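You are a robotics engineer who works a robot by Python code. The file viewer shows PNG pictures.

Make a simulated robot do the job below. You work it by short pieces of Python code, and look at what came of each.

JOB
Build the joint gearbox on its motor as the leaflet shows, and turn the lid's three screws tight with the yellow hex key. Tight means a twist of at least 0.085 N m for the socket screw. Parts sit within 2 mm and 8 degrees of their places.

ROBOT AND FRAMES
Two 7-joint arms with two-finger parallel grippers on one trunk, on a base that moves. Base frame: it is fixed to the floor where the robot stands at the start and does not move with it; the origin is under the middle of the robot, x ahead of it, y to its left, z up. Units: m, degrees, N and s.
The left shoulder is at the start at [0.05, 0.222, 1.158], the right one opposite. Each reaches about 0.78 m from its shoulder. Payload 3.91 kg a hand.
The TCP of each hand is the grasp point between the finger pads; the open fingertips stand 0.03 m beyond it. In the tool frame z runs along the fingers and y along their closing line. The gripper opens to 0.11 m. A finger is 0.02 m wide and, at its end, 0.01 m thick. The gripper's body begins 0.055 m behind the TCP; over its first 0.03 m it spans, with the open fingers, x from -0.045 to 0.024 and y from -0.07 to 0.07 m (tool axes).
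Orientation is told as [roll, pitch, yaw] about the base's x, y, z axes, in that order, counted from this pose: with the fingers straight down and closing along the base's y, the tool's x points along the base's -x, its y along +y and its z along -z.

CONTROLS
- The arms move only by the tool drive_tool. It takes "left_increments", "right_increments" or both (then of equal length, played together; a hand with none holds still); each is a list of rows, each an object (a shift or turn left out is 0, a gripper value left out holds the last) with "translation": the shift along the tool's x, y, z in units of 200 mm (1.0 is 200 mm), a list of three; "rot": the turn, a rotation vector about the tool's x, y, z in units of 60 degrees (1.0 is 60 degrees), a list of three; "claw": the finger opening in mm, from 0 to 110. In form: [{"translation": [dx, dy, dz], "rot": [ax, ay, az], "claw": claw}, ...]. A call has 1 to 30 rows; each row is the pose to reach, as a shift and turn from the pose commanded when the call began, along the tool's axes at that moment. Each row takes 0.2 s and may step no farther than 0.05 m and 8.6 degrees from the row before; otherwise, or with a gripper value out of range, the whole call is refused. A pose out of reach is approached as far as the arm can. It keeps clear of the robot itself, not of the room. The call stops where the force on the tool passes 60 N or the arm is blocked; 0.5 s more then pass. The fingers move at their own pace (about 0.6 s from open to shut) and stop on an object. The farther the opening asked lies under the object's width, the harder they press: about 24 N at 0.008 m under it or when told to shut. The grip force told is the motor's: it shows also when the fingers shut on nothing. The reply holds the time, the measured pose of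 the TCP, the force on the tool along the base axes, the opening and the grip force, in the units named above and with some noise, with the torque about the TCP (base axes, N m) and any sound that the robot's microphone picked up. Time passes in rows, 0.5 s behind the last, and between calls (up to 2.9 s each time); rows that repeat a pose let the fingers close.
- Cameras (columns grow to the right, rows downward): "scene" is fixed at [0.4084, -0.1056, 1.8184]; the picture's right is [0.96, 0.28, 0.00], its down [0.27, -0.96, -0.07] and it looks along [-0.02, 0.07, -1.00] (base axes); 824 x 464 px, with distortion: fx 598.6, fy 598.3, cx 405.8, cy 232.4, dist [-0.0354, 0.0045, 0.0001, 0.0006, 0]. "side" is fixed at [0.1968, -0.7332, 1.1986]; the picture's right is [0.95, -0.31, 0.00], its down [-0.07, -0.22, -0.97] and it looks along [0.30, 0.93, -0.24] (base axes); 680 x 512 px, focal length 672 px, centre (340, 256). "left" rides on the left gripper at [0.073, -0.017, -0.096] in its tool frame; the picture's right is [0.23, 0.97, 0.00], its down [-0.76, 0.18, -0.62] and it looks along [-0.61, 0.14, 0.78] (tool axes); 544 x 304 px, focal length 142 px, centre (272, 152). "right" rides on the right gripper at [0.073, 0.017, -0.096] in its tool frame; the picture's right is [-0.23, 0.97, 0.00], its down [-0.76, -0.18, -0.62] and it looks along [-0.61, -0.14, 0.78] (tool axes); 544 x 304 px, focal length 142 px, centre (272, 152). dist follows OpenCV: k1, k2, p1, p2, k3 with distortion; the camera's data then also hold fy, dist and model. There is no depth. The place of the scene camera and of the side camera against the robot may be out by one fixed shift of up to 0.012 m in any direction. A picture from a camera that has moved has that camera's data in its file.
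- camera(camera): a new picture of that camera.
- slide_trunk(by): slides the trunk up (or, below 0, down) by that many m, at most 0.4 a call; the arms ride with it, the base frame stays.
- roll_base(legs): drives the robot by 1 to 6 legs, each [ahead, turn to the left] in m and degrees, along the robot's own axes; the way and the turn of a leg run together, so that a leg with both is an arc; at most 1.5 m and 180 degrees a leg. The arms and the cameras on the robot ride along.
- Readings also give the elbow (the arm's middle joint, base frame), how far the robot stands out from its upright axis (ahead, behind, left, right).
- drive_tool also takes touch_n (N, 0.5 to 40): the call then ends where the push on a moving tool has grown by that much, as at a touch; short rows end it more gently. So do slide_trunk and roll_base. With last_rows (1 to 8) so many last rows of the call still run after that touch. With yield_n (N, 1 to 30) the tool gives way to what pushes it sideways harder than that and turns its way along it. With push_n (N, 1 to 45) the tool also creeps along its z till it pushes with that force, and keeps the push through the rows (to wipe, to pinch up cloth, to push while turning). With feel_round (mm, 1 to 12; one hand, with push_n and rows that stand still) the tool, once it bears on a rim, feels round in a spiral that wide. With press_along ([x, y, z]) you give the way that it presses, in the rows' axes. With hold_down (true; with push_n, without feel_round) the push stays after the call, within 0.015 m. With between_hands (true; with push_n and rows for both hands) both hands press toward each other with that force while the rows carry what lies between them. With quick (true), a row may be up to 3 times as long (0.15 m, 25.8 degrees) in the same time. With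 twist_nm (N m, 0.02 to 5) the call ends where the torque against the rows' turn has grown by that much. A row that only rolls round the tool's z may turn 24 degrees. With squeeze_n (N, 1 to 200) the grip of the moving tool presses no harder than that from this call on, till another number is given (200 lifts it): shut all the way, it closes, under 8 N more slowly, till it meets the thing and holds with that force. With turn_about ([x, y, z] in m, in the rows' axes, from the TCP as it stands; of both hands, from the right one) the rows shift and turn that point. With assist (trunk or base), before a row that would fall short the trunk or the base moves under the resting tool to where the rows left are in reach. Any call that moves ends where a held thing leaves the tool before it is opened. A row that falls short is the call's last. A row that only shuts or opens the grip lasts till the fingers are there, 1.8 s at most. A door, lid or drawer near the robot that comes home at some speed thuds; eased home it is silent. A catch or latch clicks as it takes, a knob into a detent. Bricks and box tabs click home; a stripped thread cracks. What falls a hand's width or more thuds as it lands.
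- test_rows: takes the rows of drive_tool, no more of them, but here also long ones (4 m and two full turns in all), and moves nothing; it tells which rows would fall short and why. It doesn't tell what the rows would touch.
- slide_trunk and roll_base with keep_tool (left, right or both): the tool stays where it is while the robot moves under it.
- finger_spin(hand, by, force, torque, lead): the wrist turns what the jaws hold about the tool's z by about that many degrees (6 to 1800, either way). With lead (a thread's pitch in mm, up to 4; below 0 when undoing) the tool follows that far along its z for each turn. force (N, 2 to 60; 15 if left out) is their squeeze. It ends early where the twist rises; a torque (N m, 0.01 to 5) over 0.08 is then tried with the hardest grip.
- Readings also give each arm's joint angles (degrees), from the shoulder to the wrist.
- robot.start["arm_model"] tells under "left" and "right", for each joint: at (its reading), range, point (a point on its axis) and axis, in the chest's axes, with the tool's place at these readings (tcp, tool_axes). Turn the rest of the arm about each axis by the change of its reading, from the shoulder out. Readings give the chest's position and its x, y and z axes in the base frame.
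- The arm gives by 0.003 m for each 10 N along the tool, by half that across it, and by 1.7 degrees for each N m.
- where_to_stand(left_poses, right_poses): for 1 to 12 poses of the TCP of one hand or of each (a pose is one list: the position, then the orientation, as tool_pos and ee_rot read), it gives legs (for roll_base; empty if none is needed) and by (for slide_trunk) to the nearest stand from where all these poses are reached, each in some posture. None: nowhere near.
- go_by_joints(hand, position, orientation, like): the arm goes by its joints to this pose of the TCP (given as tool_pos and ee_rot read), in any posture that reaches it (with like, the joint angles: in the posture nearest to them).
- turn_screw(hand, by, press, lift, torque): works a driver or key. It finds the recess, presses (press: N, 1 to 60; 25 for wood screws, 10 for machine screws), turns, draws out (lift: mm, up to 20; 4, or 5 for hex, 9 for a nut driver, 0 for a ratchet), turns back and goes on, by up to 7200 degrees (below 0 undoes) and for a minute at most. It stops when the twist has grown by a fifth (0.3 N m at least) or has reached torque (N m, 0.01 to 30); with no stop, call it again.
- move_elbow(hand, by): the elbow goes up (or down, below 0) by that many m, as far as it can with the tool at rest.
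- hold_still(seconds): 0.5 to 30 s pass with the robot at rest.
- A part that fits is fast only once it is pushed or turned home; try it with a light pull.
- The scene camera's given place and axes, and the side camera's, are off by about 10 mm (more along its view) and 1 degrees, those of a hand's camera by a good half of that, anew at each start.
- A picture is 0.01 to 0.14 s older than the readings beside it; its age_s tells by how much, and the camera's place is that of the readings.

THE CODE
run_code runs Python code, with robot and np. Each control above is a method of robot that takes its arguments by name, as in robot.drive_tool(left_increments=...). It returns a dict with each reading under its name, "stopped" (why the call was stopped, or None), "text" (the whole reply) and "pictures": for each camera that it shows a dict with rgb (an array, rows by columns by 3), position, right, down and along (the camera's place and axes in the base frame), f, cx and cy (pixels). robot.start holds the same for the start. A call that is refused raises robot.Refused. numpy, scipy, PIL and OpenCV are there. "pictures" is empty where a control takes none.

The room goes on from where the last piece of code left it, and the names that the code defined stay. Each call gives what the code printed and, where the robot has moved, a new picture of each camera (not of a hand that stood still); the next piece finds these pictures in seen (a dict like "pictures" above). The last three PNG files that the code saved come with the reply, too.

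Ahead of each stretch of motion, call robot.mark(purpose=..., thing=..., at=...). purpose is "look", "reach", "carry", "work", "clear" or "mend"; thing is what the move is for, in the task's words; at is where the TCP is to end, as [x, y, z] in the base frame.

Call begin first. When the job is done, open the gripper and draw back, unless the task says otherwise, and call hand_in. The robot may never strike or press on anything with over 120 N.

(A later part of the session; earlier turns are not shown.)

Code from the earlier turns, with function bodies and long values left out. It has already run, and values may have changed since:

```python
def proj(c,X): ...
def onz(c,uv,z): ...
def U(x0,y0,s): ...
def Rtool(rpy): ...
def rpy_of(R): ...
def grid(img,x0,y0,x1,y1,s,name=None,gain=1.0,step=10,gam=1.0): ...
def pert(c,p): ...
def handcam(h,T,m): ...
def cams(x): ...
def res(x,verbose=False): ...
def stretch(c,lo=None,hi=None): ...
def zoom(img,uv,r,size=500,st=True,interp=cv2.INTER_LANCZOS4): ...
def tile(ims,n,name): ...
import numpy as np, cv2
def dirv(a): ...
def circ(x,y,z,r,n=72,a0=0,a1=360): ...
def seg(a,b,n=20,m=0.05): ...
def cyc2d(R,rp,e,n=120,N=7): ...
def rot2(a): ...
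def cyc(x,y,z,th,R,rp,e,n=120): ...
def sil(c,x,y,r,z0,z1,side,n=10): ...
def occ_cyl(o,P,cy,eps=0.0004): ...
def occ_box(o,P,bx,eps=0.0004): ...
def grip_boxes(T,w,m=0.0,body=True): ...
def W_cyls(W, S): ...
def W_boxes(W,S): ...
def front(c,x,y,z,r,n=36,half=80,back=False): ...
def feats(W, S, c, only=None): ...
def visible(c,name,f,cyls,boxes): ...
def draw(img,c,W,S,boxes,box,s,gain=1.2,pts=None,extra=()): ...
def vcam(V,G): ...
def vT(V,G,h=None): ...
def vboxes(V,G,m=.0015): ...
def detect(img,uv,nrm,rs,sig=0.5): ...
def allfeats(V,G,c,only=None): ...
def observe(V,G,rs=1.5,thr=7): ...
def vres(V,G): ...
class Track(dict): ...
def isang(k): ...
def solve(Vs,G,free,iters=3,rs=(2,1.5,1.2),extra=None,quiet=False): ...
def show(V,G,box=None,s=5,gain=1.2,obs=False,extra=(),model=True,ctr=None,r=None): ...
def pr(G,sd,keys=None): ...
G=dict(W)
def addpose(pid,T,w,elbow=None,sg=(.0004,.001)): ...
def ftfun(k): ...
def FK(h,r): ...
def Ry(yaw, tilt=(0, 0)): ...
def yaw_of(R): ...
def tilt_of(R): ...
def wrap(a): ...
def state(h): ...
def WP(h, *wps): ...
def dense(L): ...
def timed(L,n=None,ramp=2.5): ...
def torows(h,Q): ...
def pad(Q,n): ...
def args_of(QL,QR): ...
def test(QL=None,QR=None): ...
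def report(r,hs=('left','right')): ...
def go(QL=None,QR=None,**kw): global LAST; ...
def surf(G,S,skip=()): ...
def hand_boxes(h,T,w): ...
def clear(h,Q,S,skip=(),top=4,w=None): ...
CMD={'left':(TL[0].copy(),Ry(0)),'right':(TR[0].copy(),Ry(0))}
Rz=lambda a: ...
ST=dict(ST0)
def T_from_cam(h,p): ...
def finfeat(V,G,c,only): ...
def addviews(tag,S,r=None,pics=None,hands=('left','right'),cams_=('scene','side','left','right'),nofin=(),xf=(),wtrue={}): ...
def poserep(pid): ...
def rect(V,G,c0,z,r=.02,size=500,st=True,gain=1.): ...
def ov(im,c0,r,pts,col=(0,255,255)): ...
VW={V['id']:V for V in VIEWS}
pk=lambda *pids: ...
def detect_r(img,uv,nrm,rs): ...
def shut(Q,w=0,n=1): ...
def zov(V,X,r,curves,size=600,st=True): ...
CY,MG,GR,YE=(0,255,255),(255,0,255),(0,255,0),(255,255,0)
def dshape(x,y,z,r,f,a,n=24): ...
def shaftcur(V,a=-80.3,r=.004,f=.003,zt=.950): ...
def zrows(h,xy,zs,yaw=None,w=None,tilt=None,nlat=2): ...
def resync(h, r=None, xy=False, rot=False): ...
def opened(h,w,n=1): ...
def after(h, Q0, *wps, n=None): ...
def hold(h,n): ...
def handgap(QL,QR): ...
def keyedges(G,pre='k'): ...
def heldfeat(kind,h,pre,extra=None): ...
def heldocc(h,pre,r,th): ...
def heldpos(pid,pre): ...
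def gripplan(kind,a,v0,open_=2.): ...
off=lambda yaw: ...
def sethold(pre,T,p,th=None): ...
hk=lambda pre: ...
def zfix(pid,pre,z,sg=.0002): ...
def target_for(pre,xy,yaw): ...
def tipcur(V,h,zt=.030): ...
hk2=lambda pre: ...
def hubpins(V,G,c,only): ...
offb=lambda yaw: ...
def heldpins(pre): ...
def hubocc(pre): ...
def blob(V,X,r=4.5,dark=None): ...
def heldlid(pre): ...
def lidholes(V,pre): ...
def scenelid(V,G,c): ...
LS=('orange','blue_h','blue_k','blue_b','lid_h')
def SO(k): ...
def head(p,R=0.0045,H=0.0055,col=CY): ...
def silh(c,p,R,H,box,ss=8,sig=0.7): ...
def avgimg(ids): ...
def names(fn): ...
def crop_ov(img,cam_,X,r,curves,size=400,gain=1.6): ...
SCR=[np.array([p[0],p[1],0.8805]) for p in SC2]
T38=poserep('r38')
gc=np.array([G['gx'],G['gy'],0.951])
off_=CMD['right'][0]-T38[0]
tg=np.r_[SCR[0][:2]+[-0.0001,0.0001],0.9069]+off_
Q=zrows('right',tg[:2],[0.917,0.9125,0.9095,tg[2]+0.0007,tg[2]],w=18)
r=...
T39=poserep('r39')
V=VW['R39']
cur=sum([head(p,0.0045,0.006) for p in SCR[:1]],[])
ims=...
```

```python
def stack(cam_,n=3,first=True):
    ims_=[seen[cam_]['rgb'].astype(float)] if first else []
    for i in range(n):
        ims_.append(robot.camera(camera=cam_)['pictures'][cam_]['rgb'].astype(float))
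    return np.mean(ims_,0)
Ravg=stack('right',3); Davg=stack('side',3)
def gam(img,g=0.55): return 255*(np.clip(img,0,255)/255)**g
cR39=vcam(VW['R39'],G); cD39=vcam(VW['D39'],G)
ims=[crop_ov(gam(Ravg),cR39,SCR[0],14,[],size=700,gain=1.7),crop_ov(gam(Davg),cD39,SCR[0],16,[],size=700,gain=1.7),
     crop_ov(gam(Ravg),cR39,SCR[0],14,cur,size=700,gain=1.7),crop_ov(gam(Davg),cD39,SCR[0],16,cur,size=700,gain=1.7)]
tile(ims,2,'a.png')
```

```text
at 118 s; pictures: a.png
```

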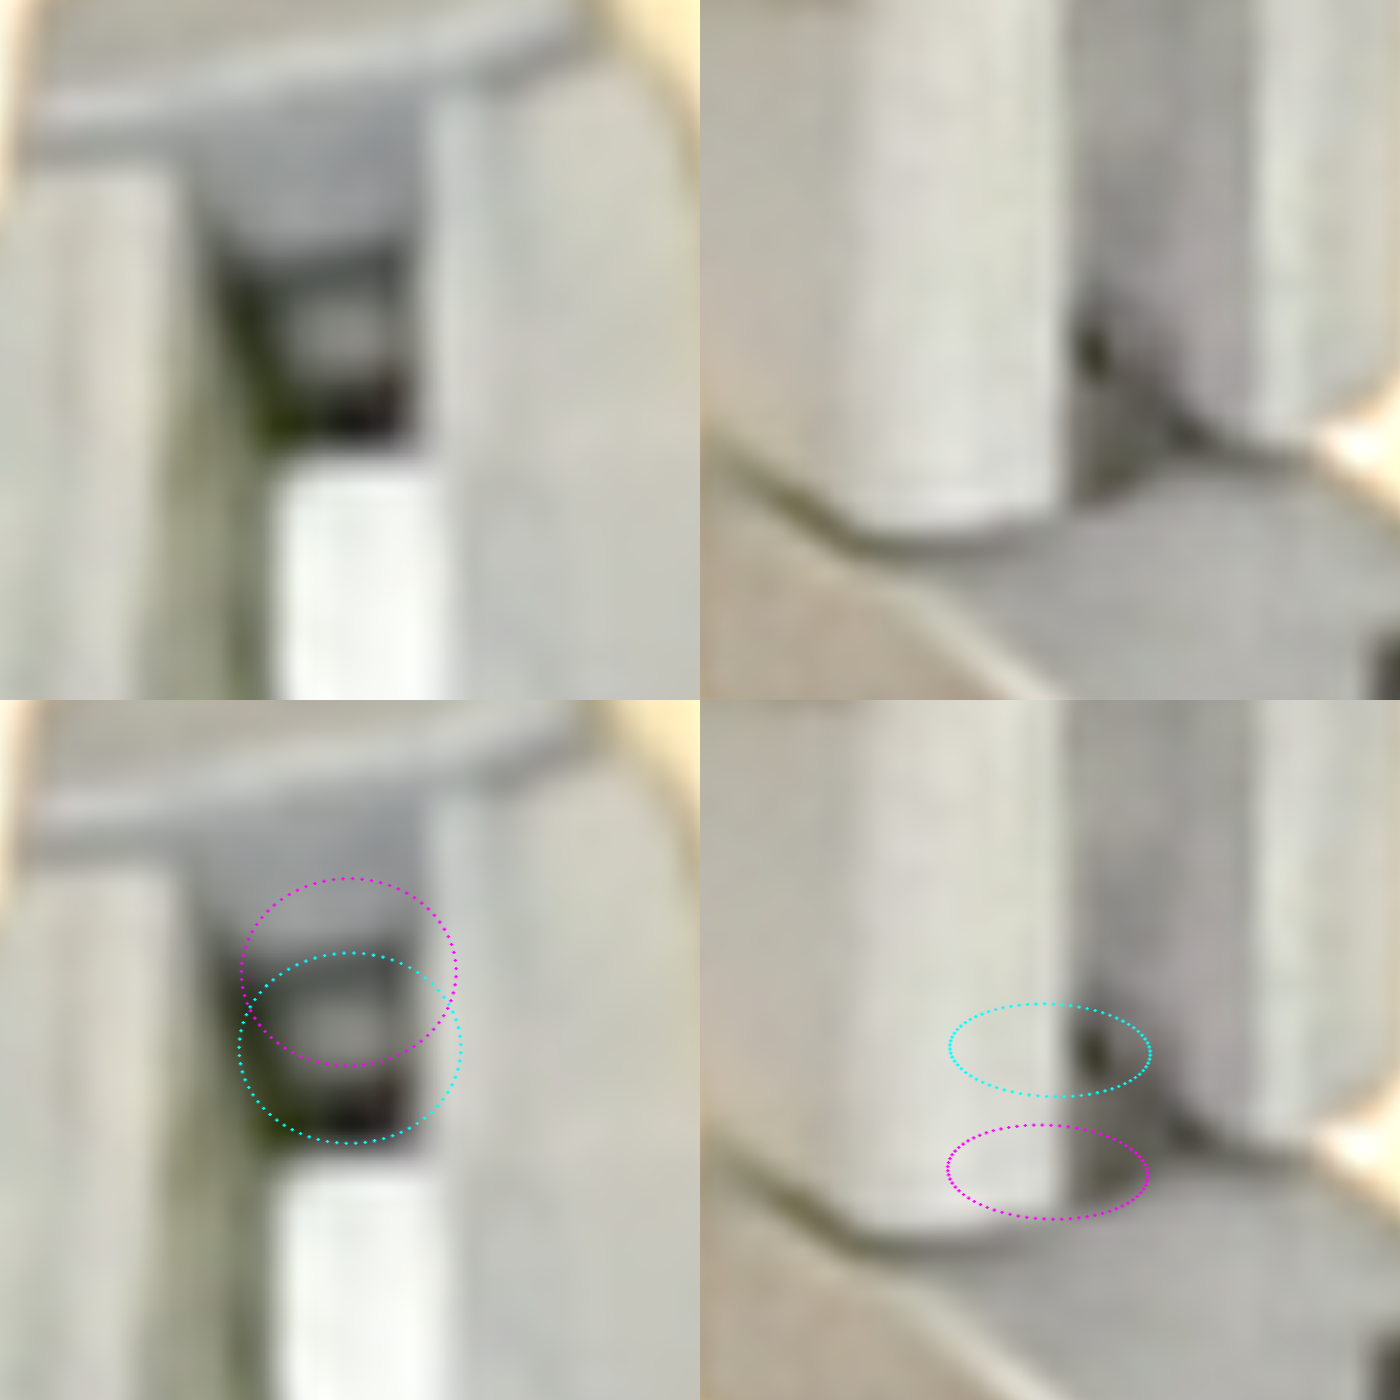

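```python
p1=SO(1)
robot.mark(purpose='carry',thing='first socket screw',at=[float(p1[0]),float(p1[1]),0.993])
s0=state('right')
Qa=zrows('right',s0[:2],[s0[2]+0.003,s0[2]+0.009,s0[2]+0.017])
tx,ty=p1+[-0.0005,-0.0022]
Qb=after('right',Qa,dict(z=0.95,r=0.015),dict(p=(0.444,-0.11,1.014),r=0.04),dict(p=(tx,ty,1.016),r=0.012),dict(z=1.004),n=13)
Q=Qb if len(Qb)>13 else np.vstack([Qa,Qb])
print(np.round(Q,4)); print(test(None,Q)['text']); print(clear('right',Q,ST,())); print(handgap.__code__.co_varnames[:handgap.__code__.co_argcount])
```

```text
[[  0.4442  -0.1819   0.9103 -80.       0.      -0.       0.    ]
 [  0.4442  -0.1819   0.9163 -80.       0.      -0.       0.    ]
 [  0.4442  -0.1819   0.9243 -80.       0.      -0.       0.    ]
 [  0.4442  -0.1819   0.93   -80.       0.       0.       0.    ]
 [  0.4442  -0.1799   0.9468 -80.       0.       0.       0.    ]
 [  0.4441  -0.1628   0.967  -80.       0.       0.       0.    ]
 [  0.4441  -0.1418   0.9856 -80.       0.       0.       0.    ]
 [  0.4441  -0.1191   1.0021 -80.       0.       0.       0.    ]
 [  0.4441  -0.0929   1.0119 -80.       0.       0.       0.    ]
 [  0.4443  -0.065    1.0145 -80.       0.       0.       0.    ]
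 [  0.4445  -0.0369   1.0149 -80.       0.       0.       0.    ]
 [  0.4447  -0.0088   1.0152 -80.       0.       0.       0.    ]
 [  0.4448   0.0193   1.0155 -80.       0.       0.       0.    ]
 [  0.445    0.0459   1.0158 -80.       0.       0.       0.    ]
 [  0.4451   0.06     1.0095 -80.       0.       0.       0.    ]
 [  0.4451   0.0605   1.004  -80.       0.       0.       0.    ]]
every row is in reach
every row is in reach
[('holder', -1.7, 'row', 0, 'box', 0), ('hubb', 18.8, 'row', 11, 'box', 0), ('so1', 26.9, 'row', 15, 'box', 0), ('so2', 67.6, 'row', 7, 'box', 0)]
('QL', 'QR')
at 118 s; pictures: scene, side
```

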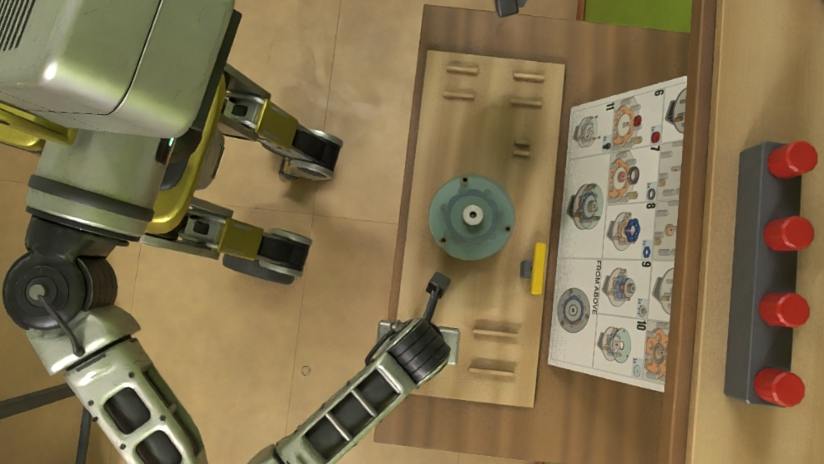

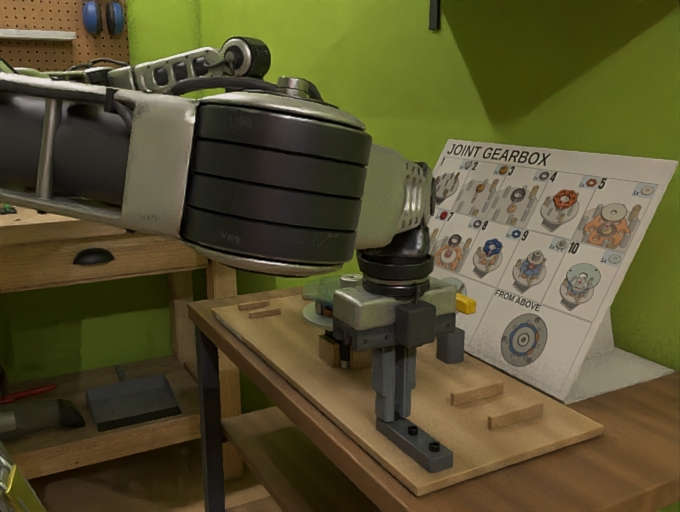

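```python
Q[-1,2]=1.0055; Q[-2,2]=1.0105
r=go(None,Q)
```

```text
t 121.9 stopped: None
right pos [0.4446 0.0618 1.0057] rpy [-0.1, 0.0, -79.8] F [-0.8, -0.6, -0.3] M [0.0, 0.02, -0.01] w 0.0088 g 24.0 | meas-cmd [-0.5  1.3  0.2] [-0.02  0.1   0.2 ] fk-cmd [0.1 0.7 0.9] q [91.5, 1.7, -88.9, 75.9, -88.8, 91.4, -25.9]
  > right joints allow a turn about the tool's z of: [200.0, -140.0]
at 122 s; pictures: scene, right, side
```

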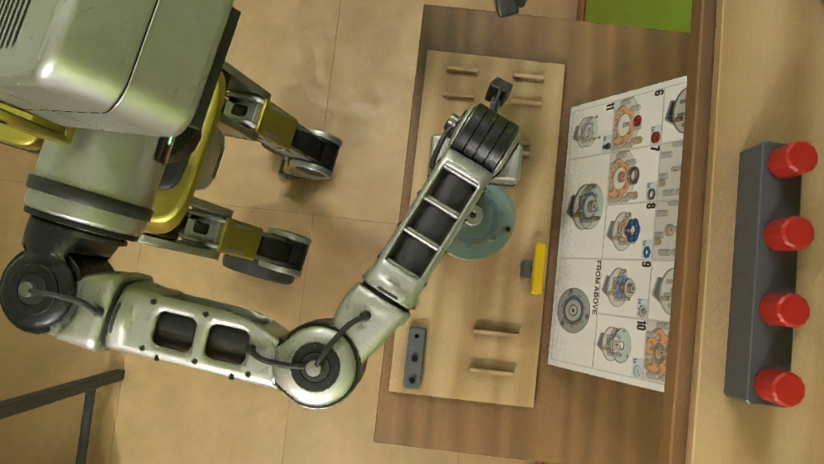

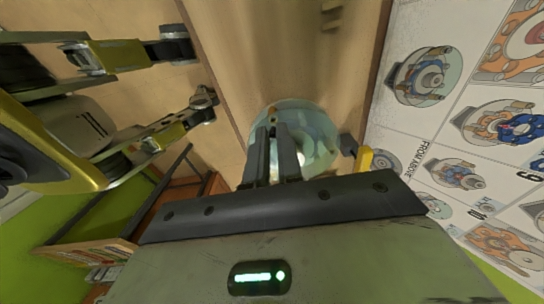

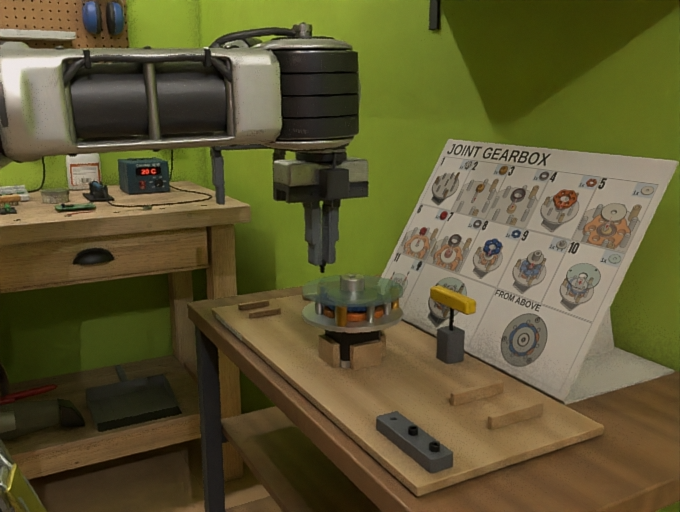

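```python
print('LS' in globals() and LS)
def newviews(tag,cams_=('side','right'),nofin=()):
    addviews(tag,ST,hands=('right',),cams_=cams_,nofin=nofin)
    vs=[]
    for k in ['R'+tag,'D'+tag]:
        if k in VW:
            VW[k]['skip']=tuple(LS)+(('pin',) if k[0]=='R' else ())
            vs.append(VW[k])
    solve(vs,G,pk('r'+tag),4,rs=(3,2,1.5),quiet=True)
    return poserep('r'+tag)
T40=newviews('40')
def heldscrew(T,top=(0,0,0.02765),L=0.012,Rs=0.0025,tilt=(0,0)):
    ax=np.array([np.tan(np.radians(tilt[0])),np.tan(np.radians(tilt[1])),1.0]);ax/=np.linalg.norm(ax)
    a_=np.linspace(0,2*np.pi,30)
    def ring(s,R): return T[0]+(np.array(top)+ax*s+R*np.stack([np.cos(a_),np.sin(a_),0*a_],1))@T[1].T
    return [(ring(0,0.0045),CY),(ring(0.006,0.0045),MG),(ring(0.006+L,Rs),YE)]
Ravg=stack('right',2); Davg=stack('side',2)
cR_=vcam(VW['R40'],G); cD_=vcam(VW['D40'],G)
X=T40[0]+[0,0,-0.042]
cur=heldscrew(T40)+[(circ(*p1,0.9471,0.0028,n=24),GR),(circ(*p1,0.951,0.0032,n=24),(255,0,0))]
ims=[crop_ov(gam(Ravg,0.7),cR_,X,18,[],size=700,gain=1.5),crop_ov(gam(Davg,0.7),cD_,X,18,[],size=700,gain=1.7),
     crop_ov(gam(Ravg,0.7),cR_,X,18,cur,size=700,gain=1.5),crop_ov(gam(Davg,0.7),cD_,X,18,cur,size=700,gain=1.7)]
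tile(ims,2,'a.png')
```

```text
('orange', 'blue_h', 'blue_k', 'blue_b', 'lid_h')
r40 vis [ 445.5   63.3 1006. ] yaw -79.81 tilt [-0.02  0.23] |read [-0.9 -1.5 -0.3] [ 0.   -0.13  0.01] |cam [ 0.  -3.7  0. ] [ 0.03 -0.27  0.03] |fk [-0.2 -2.1  0.4] [ 0.1  -0.22 -0.07] |cmd [-0.4 -2.8 -0.5] [ 0.02 -0.23 -0.19]
at 122 s; pictures: a.png
```

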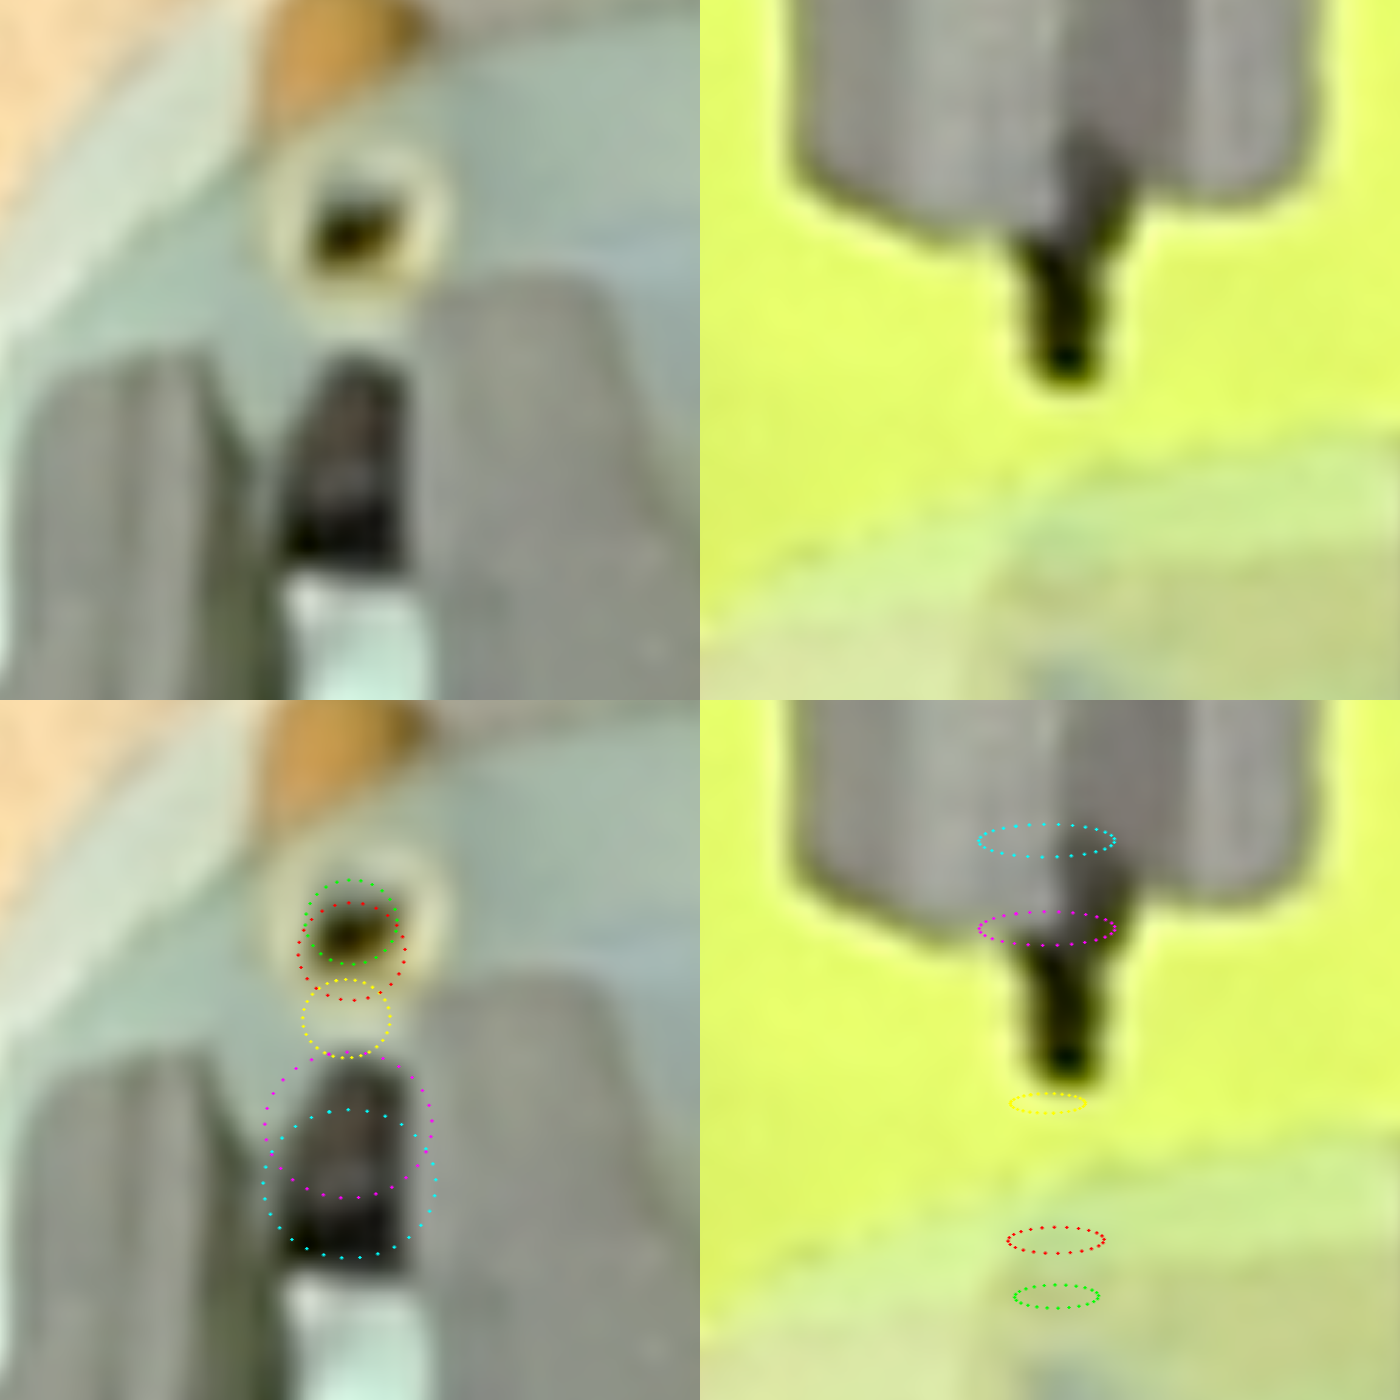

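```python
uv=proj(cR_,X[None])[0]; print(uv)
u0,v0=int(uv[0]),int(uv[1])
g=Ravg.mean(2)
print('    ',' '.join('%3d'%u for u in range(u0-7,u0+7)))
for v in range(v0-13,v0+17): print(v,' '.join('%3d'%x for x in g[v,u0-7:u0+7]))
uv=proj(cD_,X[None])[0]; print(uv)
u0,v0=int(uv[0]),int(uv[1])
g=Davg[...,1]
print('    ',' '.join('%3d'%u for u in range(u0-7,u0+9)))
for v in range(v0-13,v0+6): print(v,' '.join('%3d'%x for x in g[v,u0-7:u0+9]))
for nm,P_ in [('top',(0,0,0.02765)),('under',(0,0,0.03365)),('tip10',(0,0,0.04365)),('tip10-x',(-0.001,0,0.04365)),('tip10+y',(0,0.001,0.04365)),('tip11',(0,0,0.04465))]:
    W=T40[0]+T40[1]@np.array(P_)
    print(nm,np.round(proj(cR_,W[None])[0]-0.5,2),np.round(proj(cD_,W[None])[0]-0.5,2))
for z in (0.9471,0.951): print(z,np.round(proj(cR_,np.r_[p1,z][None])[0]-0.5,2))
```

```text
[272.85748645 126.1091313 ]
     265 266 267 268 269 270 271 272 273 274 275 276 277 278
113 104 104  93  70  72  69  68  69  73  73  75  77  75  73
114 106 103  86  67  70  70  76  79  79  78  77  77  76  73
115 107  99  79  67  76  83  85  84  84  85  85  81  77  73
116 104  85  67  71  85  88  82  77  86  93  95  89  80  71
117  87  74  73  81  91  88  72  66  70  78  83  90  86  72
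118  78  78  79  86  93  86  55  43  44  46  62  93  95  76
119  83  83  82  85  97  80  34  13  16  22  56  98  97  76
120  86  84  79  84  97  70  21   6  12  29  67 102  91  75
121  85  83  77  81  92  69  33  26  36  55  83  97  83  74
122  85  84  82  82  85  78  64  63  66  68  76  79  71  69
123  85  84  83  83  84  87  84  84  86  84  80  69  61  59
124  86  82  82  82  84  88  92  94  96  92  84  70  63  61
125  76  79  81  81  82  83  88  87  87  88  81  69  65  62
126  60  76  81  79  79  77  66  49  46  57  67  70  67  64
127  49  70  79  79  77  71  45  27  21  24  39  67  69  65
128  45  61  78  78  74  59  33  21  20  12  27  65  70  64
129  41  46  73  79  68  43  27  24  21  15  29  63  70  63
130  42  31  57  68  51  29  24  23  18  13  31  63  69  65
131  44  25  37  54  41  24  21  23  19  14  31  63  68  65
132  44  27  31  46  34  22  25  27  26  18  32  64  67  65
133  44  29  35  48  26  17  24  21  20  14  31  64  66  65
134  42  27  36  44  20   9  12  10   7   6  28  64  67  65
135  40  28  34  36  14   2   5   2   3   6  28  62  68  64
136  37  29  32  30  12   3   5   5   7   8  25  58  66  62
137  34  28  28  26  27  43  36  28  24  23  33  55  62  58
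138  33  29  29  25  53  96  85  70  67  68  69  62  59  56
139  36  32  29  24  51 100  98  90  96 101  99  77  59  55
140  38  33  30  26  40  80  86  88  96 101 102  87  62  58
141  39  34  30  26  34  68  84  91 100 104 105  96  65  58
142  40  34  29  22  31  66  92 103 107 108 108 100  66  59
[321.59984982 270.96408237]
     314 315 316 317 318 319 320 321 322 323 324 325 326 327 328 329
257  60  66  66  65  62  63  59  56  45  41  42  41  42  42  47  63
258  61  65  65  64  59  61  59  56  43  40  41  41  41  41  49  61
259  60  66  68  66  60  63  61  58  40  32  37  40  41  42  49  62
260  61  66  68  65  60  61  60  51  29  25  28  35  40  44  51  61
261  60  65  66  63  58  59  56  48  28  22  21  27  38  43  50  61
262  59  65  65  62  58  58  56  52  30  19  17  22  45  50  51  60
263  58  61  62  60  58  58  58  55  30  17  16  30  70  78  70  71
264  59  57  60  65  66  56  47  41  23  16  16  44 104 117 111 112
265  93  74  74  83  85  54  23  17  16  16  26  66 120 120 119 119
266 119 112 110 107 106  76  27   4  10  21  54 101 120 116 114 114
267 119 119 118 117 119 105  48   9   7  24  68 113 117 115 114 114
268 118 118 117 118 118 102  54  14   5  19  61 110 115 114 114 114
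269 117 118 118 118 116 102  54  14   7  20  65 112 114 114 115 116
270 119 118 118 118 120 114  63  18   9  28  81 118 116 115 116 117
271 119 118 117 118 120 112  67  21   4  26  80 115 115 116 117 117
272 118 117 117 119 119 119  98  55  38  50  91 114 115 118 118 119
273 117 117 118 120 118 121 121 108 101 104 113 116 118 120 119 119
274 116 116 117 118 118 119 119 118 115 114 116 118 119 120 119 118
275 116 115 115 117 118 118 116 114 114 114 114 117 118 118 114 112
top [272.33 132.57] [320.93 259.69]
under [272.28 129.54] [320.95 264.21]
tip10 [272.19 124.9 ] [320.98 271.71]
tip10-x [272.4  125.68] [321.34 271.89]
tip10+y [273.07 124.7 ] [321.67 271.62]
tip11 [272.18 124.46] [320.98 272.46]
0.9471 [272.42 119.06]
0.951 [272.44 120.58]
at 122 s; pictures: none, as the robot has not moved
```

```python
g=VW['R39']['img'].astype(float).mean(2)
print('    ',' '.join('%3d'%u for u in range(265,279)))
for v in range(122,141): print(v,' '.join('%3d'%x for x in g[v,265:279]))
hd=(SCR[2]-SCR[0])[:2]; hd/=np.linalg.norm(hd); hn=np.array([-hd[1],hd[0]])
def holdercur(hl=0.050,hw=0.011,z=0.8745):
    c_=SCR[1][:2]; P=[c_+sx*hl*hd+sy*hw*hn for sx,sy in [(-1,-1),(-1,1),(1,1),(1,-1),(-1,-1)]]
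    out=[]
    for zz in (z,0.8605):
        pts=np.vstack([np.linspace(np.r_[P[i],zz],np.r_[P[i+1],zz],25) for i in range(4)]); out.append((pts,GR if zz==z else YE))
    return out
ims=[]
for vid in ['R38','R39','D38','D40']:
    V=VW[vid]; ims.append(crop_ov(gam(V['img'].astype(float),0.7),vcam(V,G),SCR[0],30,holdercur()+head(SCR[0],0.0045,0.006)+head(SCR[1],0.0045,0.006),size=700,gain=1.4))
tile(ims,2,'a.png')
```

```text
265 266 267 268 269 270 271 272 273 274 275 276 277 278
122  57  58  61  63  60  56  54  54  49  48  48  50  46  38
123  55  52  52  51  49  44  44  43  43  41  43  56  56  49
124  43  43  44  43  44  43  43  41  38  38  42  61  61  55
125  41  36  39  41  41  41  41  38  37  37  41  60  61  55
126  51  35  36  37  40  40  40  39  38  37  39  60  63  57
127  56  33  31  36  40  42  40  40  38  35  36  58  62  58
128  54  31  22  30  37  39  38  34  32  26  33  59  63  59
129  52  32  16  17  22  23  21  18  16  15  32  62  66  59
130  53  31  14   8  11  12  14  14  15  13  36  64  65  61
131  51  32  12   4   7  13  22  24  22  18  36  66  67  62
132  50  34  17   4   6  17  26  29  29  23  35  66  66  63
133  48  34  19   6   6  15  22  25  25  18  33  65  66  63
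134  51  35  21  10   5   9  11  11  10   8  28  64  67  62
135  47  30  21  14   7   4   5   2   3   6  31  63  66  62
136  44  28  25  17   6   3   5   3   5  11  34  59  65  61
137  40  28  26  22  15  20  31  35  37  41  51  61  62  59
138  37  30  29  24  27  52  73  79  86  88  81  70  58  56
139  40  34  31  23  34  73  87  85  88  91  87  72  58  57
140  43  37  33  27  36  82  89  87  87  93  89  76  58  58
at 122 s; pictures: a.png
```

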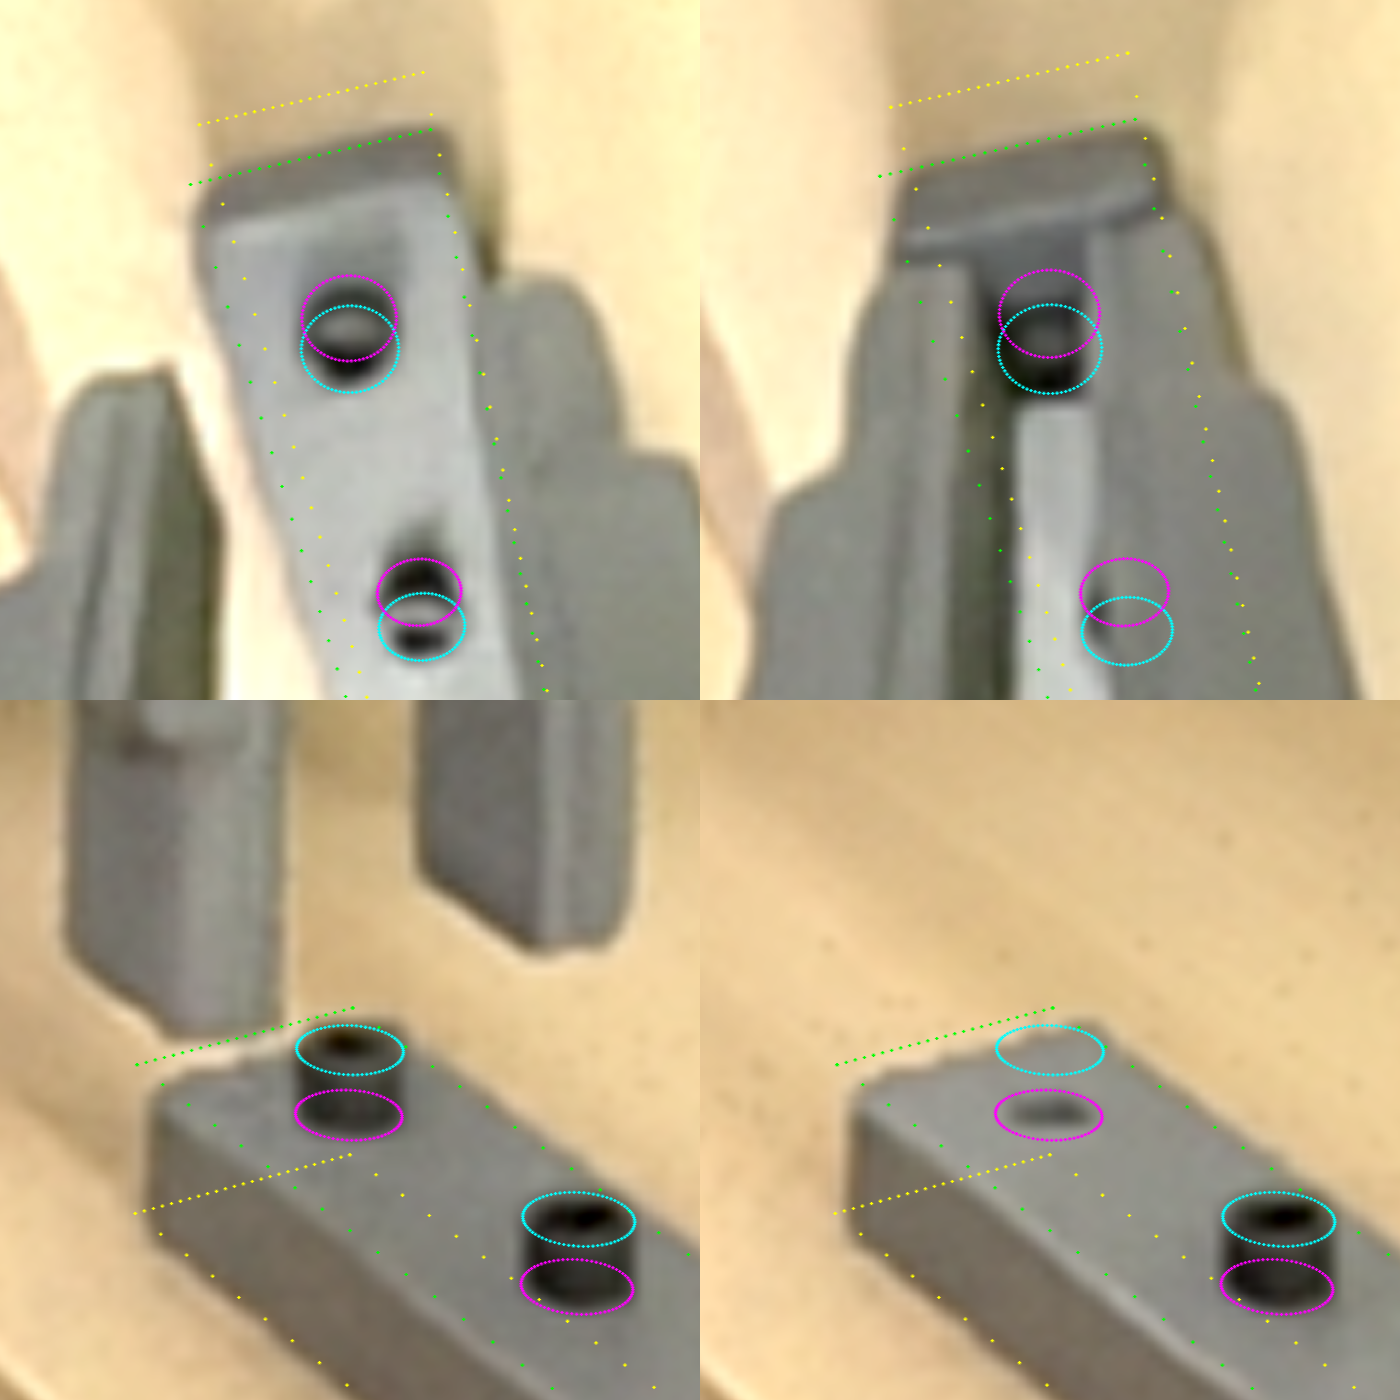

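```python
tipT=np.array([-0.0030,-0.0001,0.0435])
tipW=T40[0]+T40[1]@tipT; print(tipW*1000)
d=np.r_[p1,0.9535]-tipW; d[1]+=0.0003; print(d*1000)
tg=CMD['right'][0]+d
Q=zrows('right',tg[:2],[1.003,0.9995,tg[2]+0.001,tg[2]])
r=go(None,Q,touch_n=5)
T41=newviews('41')
def lookscrew(tag,T,tipT,ph,r=16,n=2):
    global Ravg,Davg
    Ravg=stack('right',n); Davg=stack('side',n)
    cR_=vcam(VW['R'+tag],G); cD_=vcam(VW['D'+tag],G)
    X=T[0]+T[1]@tipT
    a_=np.linspace(0,2*np.pi,24)
    tipc=T[0]+(tipT+0.0025*np.stack([np.cos(a_),np.sin(a_),0*a_],1))@T[1].T
    cur=[(tipc,YE),(circ(*ph,0.9471,0.0028,n=24),GR),(circ(*ph,0.951,0.0032,n=24),(255,0,0))]
    ims=[crop_ov(gam(Ravg,0.7),cR_,X,r,[],size=600,gain=1.5),crop_ov(gam(Davg,0.7),cD_,X,r,[],size=600,gain=1.7),
     crop_ov(gam(Ravg,0.7),cR_,X,r,cur,size=600,gain=1.5),crop_ov(gam(Davg,0.7),cD_,X,r,cur,size=600,gain=1.7)]
    tile(ims,2,'a.png')
    print('tip',np.round(X*1000,2),'hole',np.round(ph*1000,2),'tip-hole',np.round((X[:2]-ph)*1000,2))
    print('px tip',np.round(proj(cR_,X[None])[0]-0.5,2),np.round(proj(cD_,X[None])[0]-0.5,2),'hole',[np.round(proj(cR_,np.r_[ph,z][None])[0]-0.5,2) for z in (0.9471,0.951)])
def pix(img,u0,u1,v0,v1,ch=None):
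    g=img.mean(2) if ch is None else img[...,ch]
    print('   ',' '.join('%3d'%u for u in range(u0,u1)))
    for v in range(v0,v1): print(v,' '.join('%3d'%x for x in g[v,u0:u1]))
lookscrew('41',T41,tipT,p1)
pix(Ravg,266,280,116,132)
```

```text
[445.7239378   60.33614635 962.47879148]
[-0.10996507  2.70747114 -8.97879148]
t 122.9 stopped: None
right pos [0.4429 0.0634 0.9963] rpy [-0.1, -0.1, -79.7] F [0.3, -0.1, 0.4] M [0.01, 0.0, 0.02] w 0.0088 g 23.8 | meas-cmd [-2.1  0.1 -0.2] [-0.12  0.08  0.3 ] fk-cmd [-1.2  0.8  0.7] q [90.7, 1.2, -89.6, 75.7, -89.4, 90.6, -25.7]
  > right joints allow a turn about the tool's z of: [200.0, -140.0]
r41 vis [442.7  62.3 996.7] yaw -79.49 tilt [-0.46  0.39] |read [ 0.2  1.1 -0.4] [ 0.34 -0.32 -0.21] |cam [ 2.7 -2.7  9.3] [ 0.47 -0.43 -0.29] |fk [1.1 1.7 0.5] [ 0.44 -0.36 -0.31] |cmd [ 2.3  0.9 -0.2] [ 0.46 -0.4  -0.51]
tip [442.88  59.03 953.24] hole [445.61  62.74] tip-hole [-2.73 -3.71]
px tip [272.72 127.32] [320.22 279.5 ] hole [array([274.96, 121.57]), array([275.02, 123.25])]
    266 267 268 269 270 271 272 273 274 275 276 277 278 279
116 103  89  75  77  81  76  69  67  67  64  62  60  59  63
117  97  87  74  80  82  74  65  62  63  67  69  67  65  69
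118  95  85  75  83  82  68  58  57  60  69  76  76  71  71
119  92  83  76  86  81  62  52  55  59  69  82  79  73  73
120  89  79  77  86  74  56  51  53  59  71  84  77  71  73
121  84  79  79  84  74  61  57  59  66  77  82  75  71  73
122  82  83  81  82  78  71  68  69  70  73  73  69  67  67
123  88  86  82  81  82  75  71  72  72  71  68  64  61  63
124  89  85  80  81  81  70  63  64  64  62  66  64  62  64
125  81  80  77  81  78  59  47  48  48  53  65  66  63  65
126  76  80  77  80  76  48  28  27  32  46  67  69  65  65
127  69  79  78  78  68  38  26  25  20  32  68  72  66  64
128  58  75  78  74  55  31  24  23  14  28  67  73  66  63
129  44  71  78  67  42  29  26  22  14  29  66  72  66  62
130  32  56  67  51  31  27  24  19  14  32  65  71  68  63
131  26  36  52  40  26  23  25  21  15  32  65  70  66  64
at 123 s; pictures: scene, right, side, a.png
```

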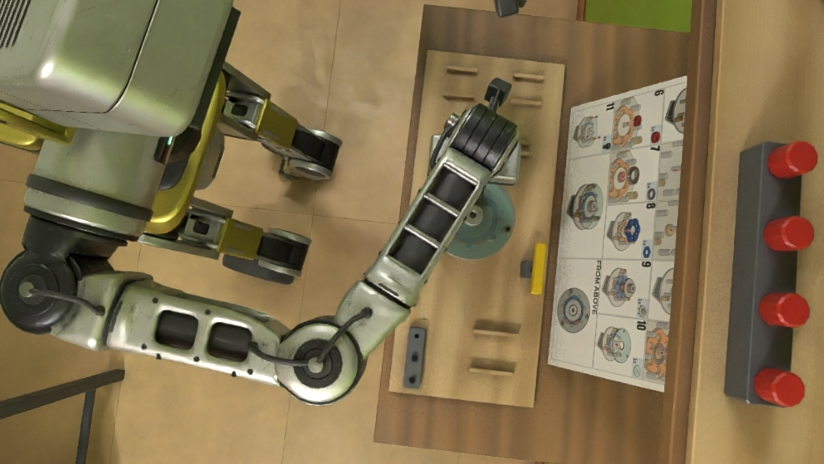

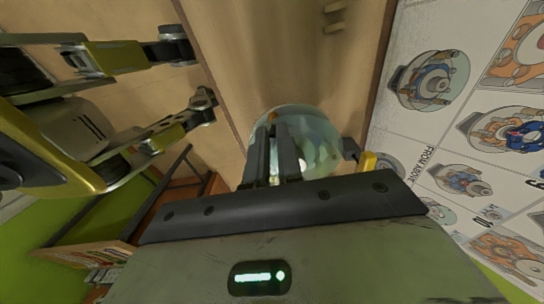

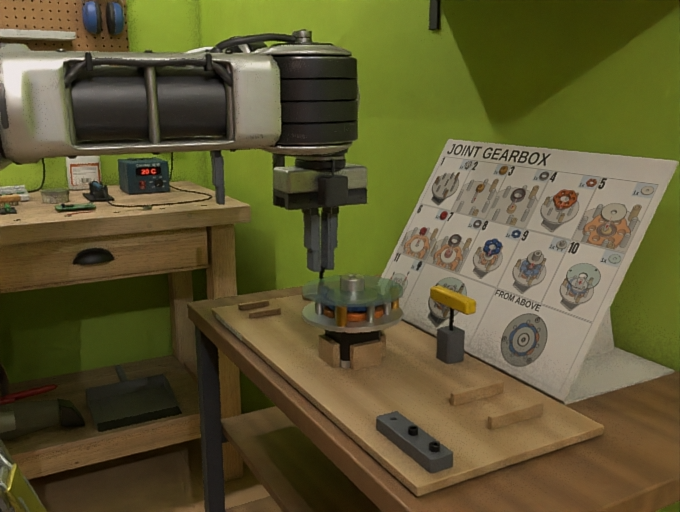

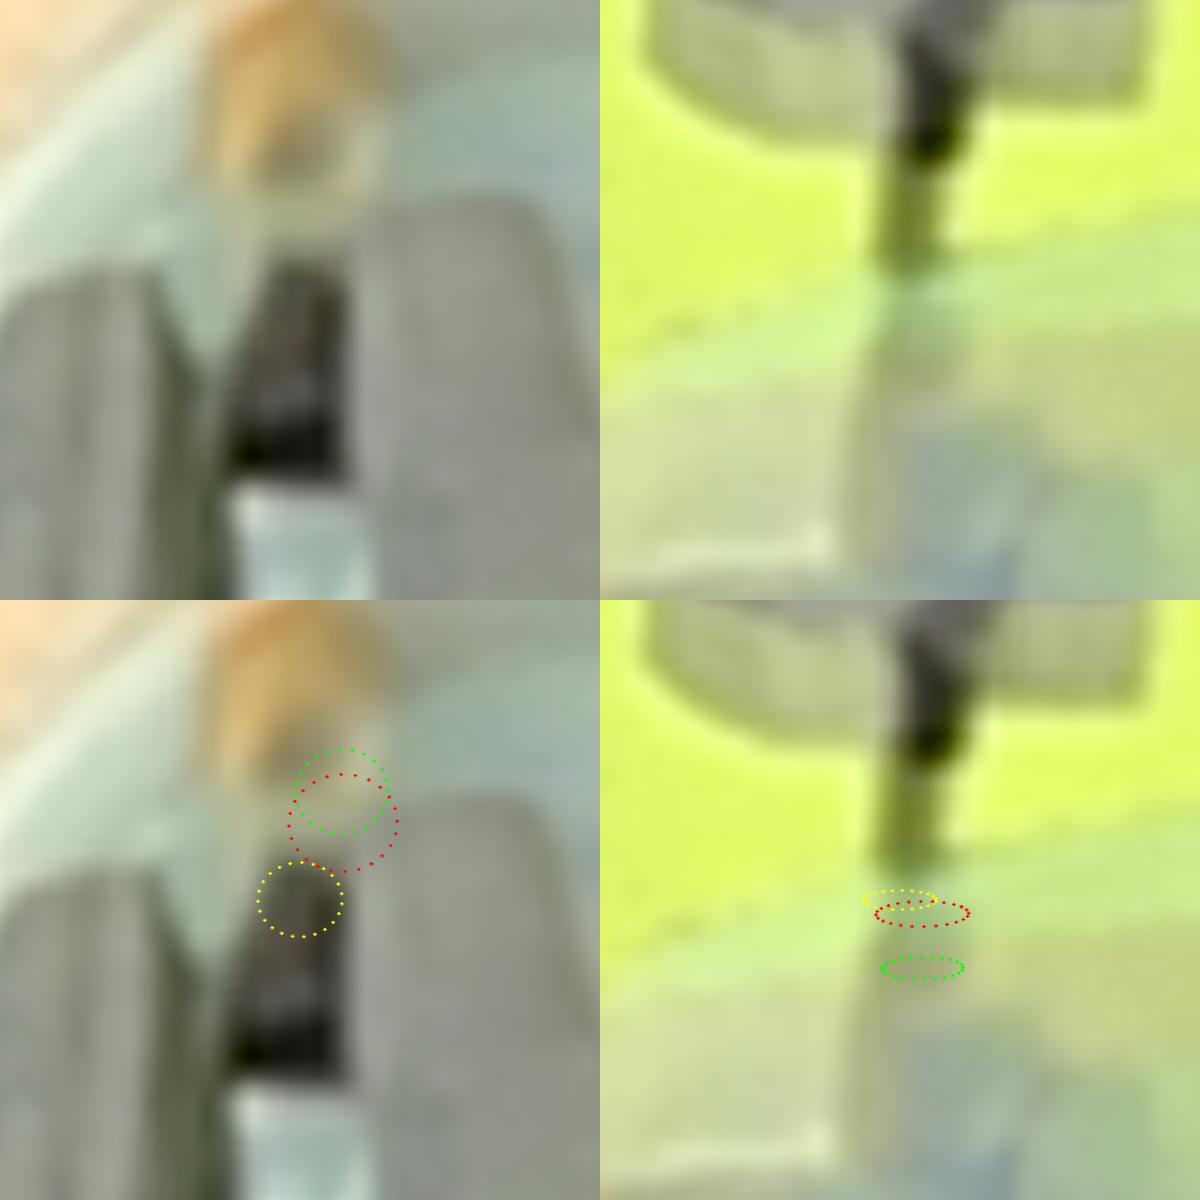

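```python
T41=newviews('42')
lookscrew('42',T41,tipT,p1)
pix(Ravg,266,280,116,132)
pix(Davg,314,329,272,284,1)
```

```text
r42 vis [444.8  66.2 997. ] yaw -79.79 tilt [-0.06  0.21] |read [-1.9 -2.8 -0.7] [-0.05 -0.13  0.09] |cam [ 0.9 -2.7 -0.3] [ 0.13 -0.2  -0.04] |fk [-0.9 -2.2  0.2] [ 0.04 -0.17 -0.01] |cmd [ 0.2 -3.  -0.5] [ 0.06 -0.21 -0.21]
tip [445.04  63.23 953.53] hole [445.61  62.74] tip-hole [-0.58  0.49]
px tip [272.72 127.32] [320.86 278.31] hole [array([273.2 , 124.87]), array([273.24, 126.55])]
    266 267 268 269 270 271 272 273 274 275 276 277 278 279
116 108  96  73  70  73  68  60  55  48  43  44  47  50  53
117 106  90  66  71  75  70  60  52  50  54  55  55  58  64
118  98  83  65  73  76  71  61  59  64  69  65  62  65  68
119  92  79  68  77  77  74  69  74  75  73  68  65  67  69
120  86  75  71  77  74  74  72  71  71  70  69  67  66  67
121  80  77  73  75  73  72  69  68  67  67  68  68  66  67
122  75  79  77  75  73  69  65  67  67  66  67  64  63  63
123  84  83  78  77  73  63  59  61  60  61  62  60  57  58
124  88  81  75  76  72  52  41  44  45  47  60  61  59  61
125  77  76  73  77  72  41  23  27  26  35  60  63  61  62
126  71  76  73  78  72  35  14  15  18  31  63  67  62  63
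127  65  74  74  74  63  31  22  23  17  26  64  69  63  62
128  54  70  73  70  49  26  23  22  13  26  65  69  62  60
129  42  67  72  64  37  26  25  21  15  29  63  70  64  59
130  31  52  63  48  30  25  23  19  15  31  63  68  64  60
131  25  34  46  39  27  23  23  20  16  32  62  66  64  61
    314 315 316 317 318 319 320 321 322 323 324 325 326 327 328
272 113 114 113 112 106  66  22   6  11  49  99 120 118 116 116
273 120 121 119 123 121  68  16   4  26  78 118 121 119 117 117
274 118 116 116 120 121  69  17   7  32  84 119 120 119 118 117
275 116 114 116 117 118  63  16  10  36  94 119 119 118 117 115
276 115 115 117 117 116  58  13  11  40 100 116 113 113 113 109
277 114 114 116 114 106  55  16  12  31  72  97 102 104 105 106
278 114 113 116 116 108  77  37  31  54  79 100 104 106 106 105
279 115 112 112 112 112  95  63  62  81  93 104 106 105 104 105
280 112 112 114 115 111  92  69  68  77  85  94 101 102 104 105
281 111 111 113 115 110  85  64  64  69  77  89  98  99  99  98
282 110 112 112 113  99  71  59  60  62  71  85  94  94  92  92
283 107 108 106 106  89  64  56  58  60  68  81  89  91  89  90
at 123 s; pictures: a.png
```

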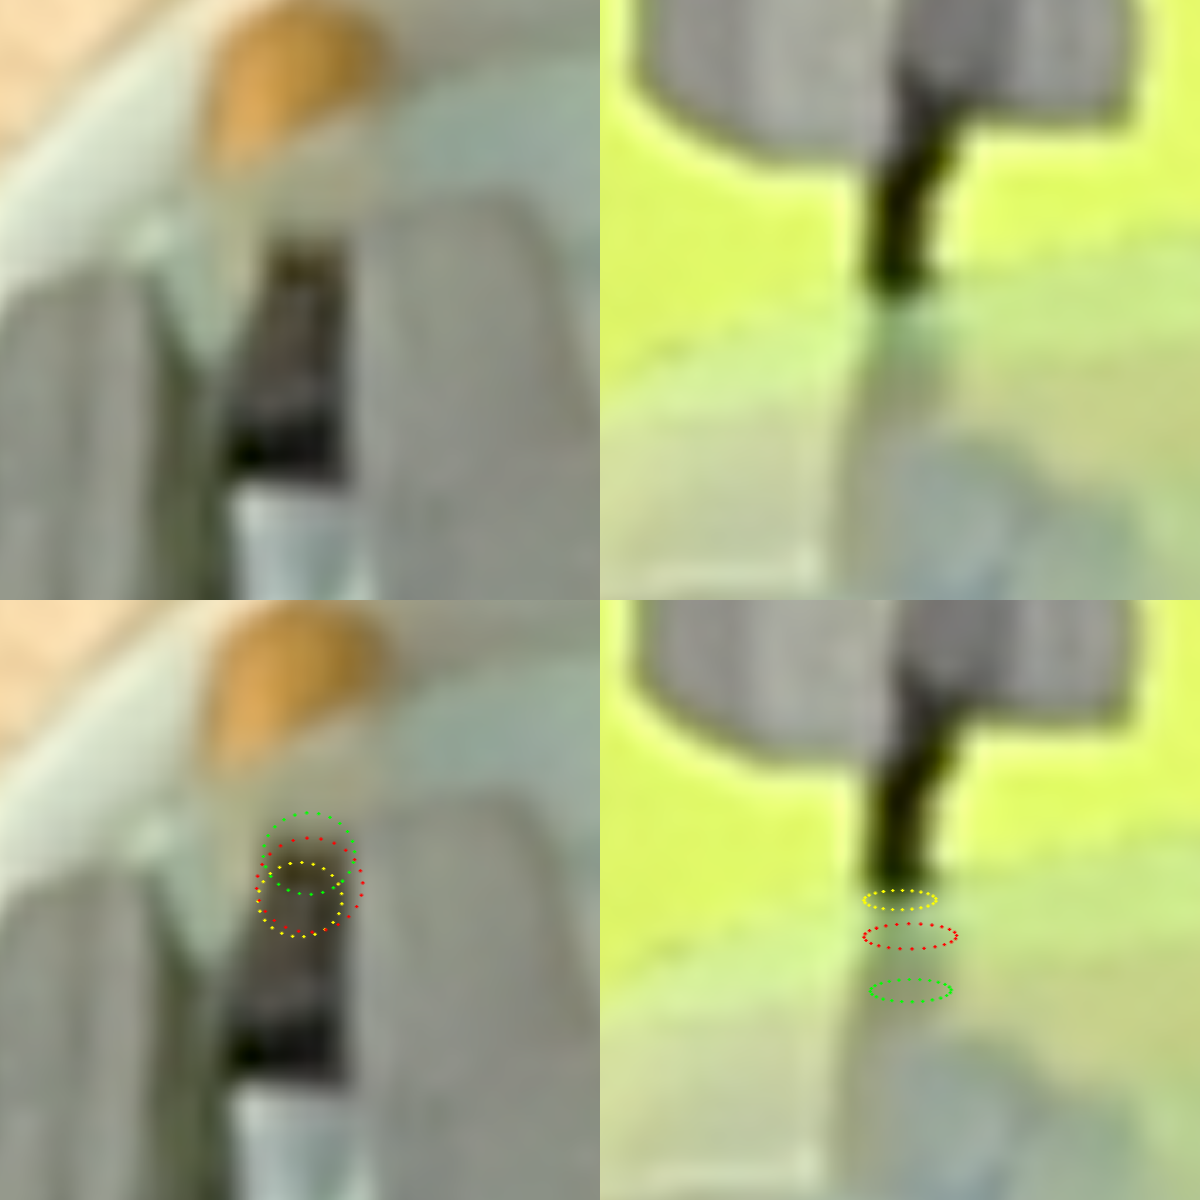

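```python
c0=CMD['right'][0].copy()
xy=c0[:2]+[0.0005,-0.0004]
Q=zrows('right',xy,c0[2]-np.array([0.0006,0.0012,0.0022,0.0032,0.0044,0.0056,0.0068,0.008,0.009,0.010,0.011]))
r=go(None,Q,touch_n=4)
print(r['text'])
```

```text
t 125.5 stopped: stopped in row 10 (right hand): the force on the tool changed by as much as was asked; the commanded pose now lies on the row's line, as far along as the tool got
right pos [0.4443 0.0648 0.9911] rpy [-0.1, 0.0, -79.8] F [0.1, 0.3, 0.7] M [0.02, -0.02, -0.01] w 0.0088 g 24.0 | meas-cmd [-1.2  1.9  5.6] [-0.02  0.1   0.2 ] fk-cmd [-0.2  1.5  6.8] q [90.2, 1.1, -89.9, 75.3, -89.8, 90.1, -26.0]
  > right joints allow a turn about the tool's z of: [190.0, -140.0]
  > stopped in row 10 (right hand): the force on the tool changed by as much as was asked; the commanded pose now lies on the row's line, as far along as the tool got
time_s: 125.5
left_tool_pos: [0.4023, 0.3097, 1.0502]
left_ee_rot: [0.0, -0.2, 94.9]
left_force: [-0.6, 1.9, 0.0]
left_torque: [-0.01, 0.02, 0.02]
left_width: 0.0834
left_grasp_force: 0.0
left_joint angles: [92.5, 67.5, -81.3, 110.5, -85.3, 100.2, -41.5]
left_elbow: [0.1814, 0.4874, 1.19]
right_tool_pos: [0.4443, 0.0648, 0.9911]
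right_ee_rot: [-0.1, 0.0, -79.8]
right_force: [0.1, 0.3, 0.7]
right_torque: [0.02, -0.02, -0.01]
right_width: 0.0088
right_grasp_force: 24.0
right_joint angles: [90.2, 1.1, -89.9, 75.3, -89.8, 90.1, -26.0]
right_elbow: [0.3493, -0.2092, 1.1794]
right joints allow a turn about the tool's z of: [190.0, -140.0]
trunk travel left (down, up): [-0.422, 0.061]
robot x, y, heading: [0.0029, -0.0009, 0.1]
stands out: [0.504, 0.293, 0.554, 0.293]
chest position: [-0.0002, 0.0004, 1.1804]
chest axes: [[1.0, 0.0, 0.0], [0.0, 1.0, 0.0], [0.0, 0.0, 1.0]]
stopped in row 10 (right hand): the force on the tool changed by as much as was asked; the commanded pose now lies on the row's line, as far along as the tool got
at 125 s; pictures: scene, right, side
```

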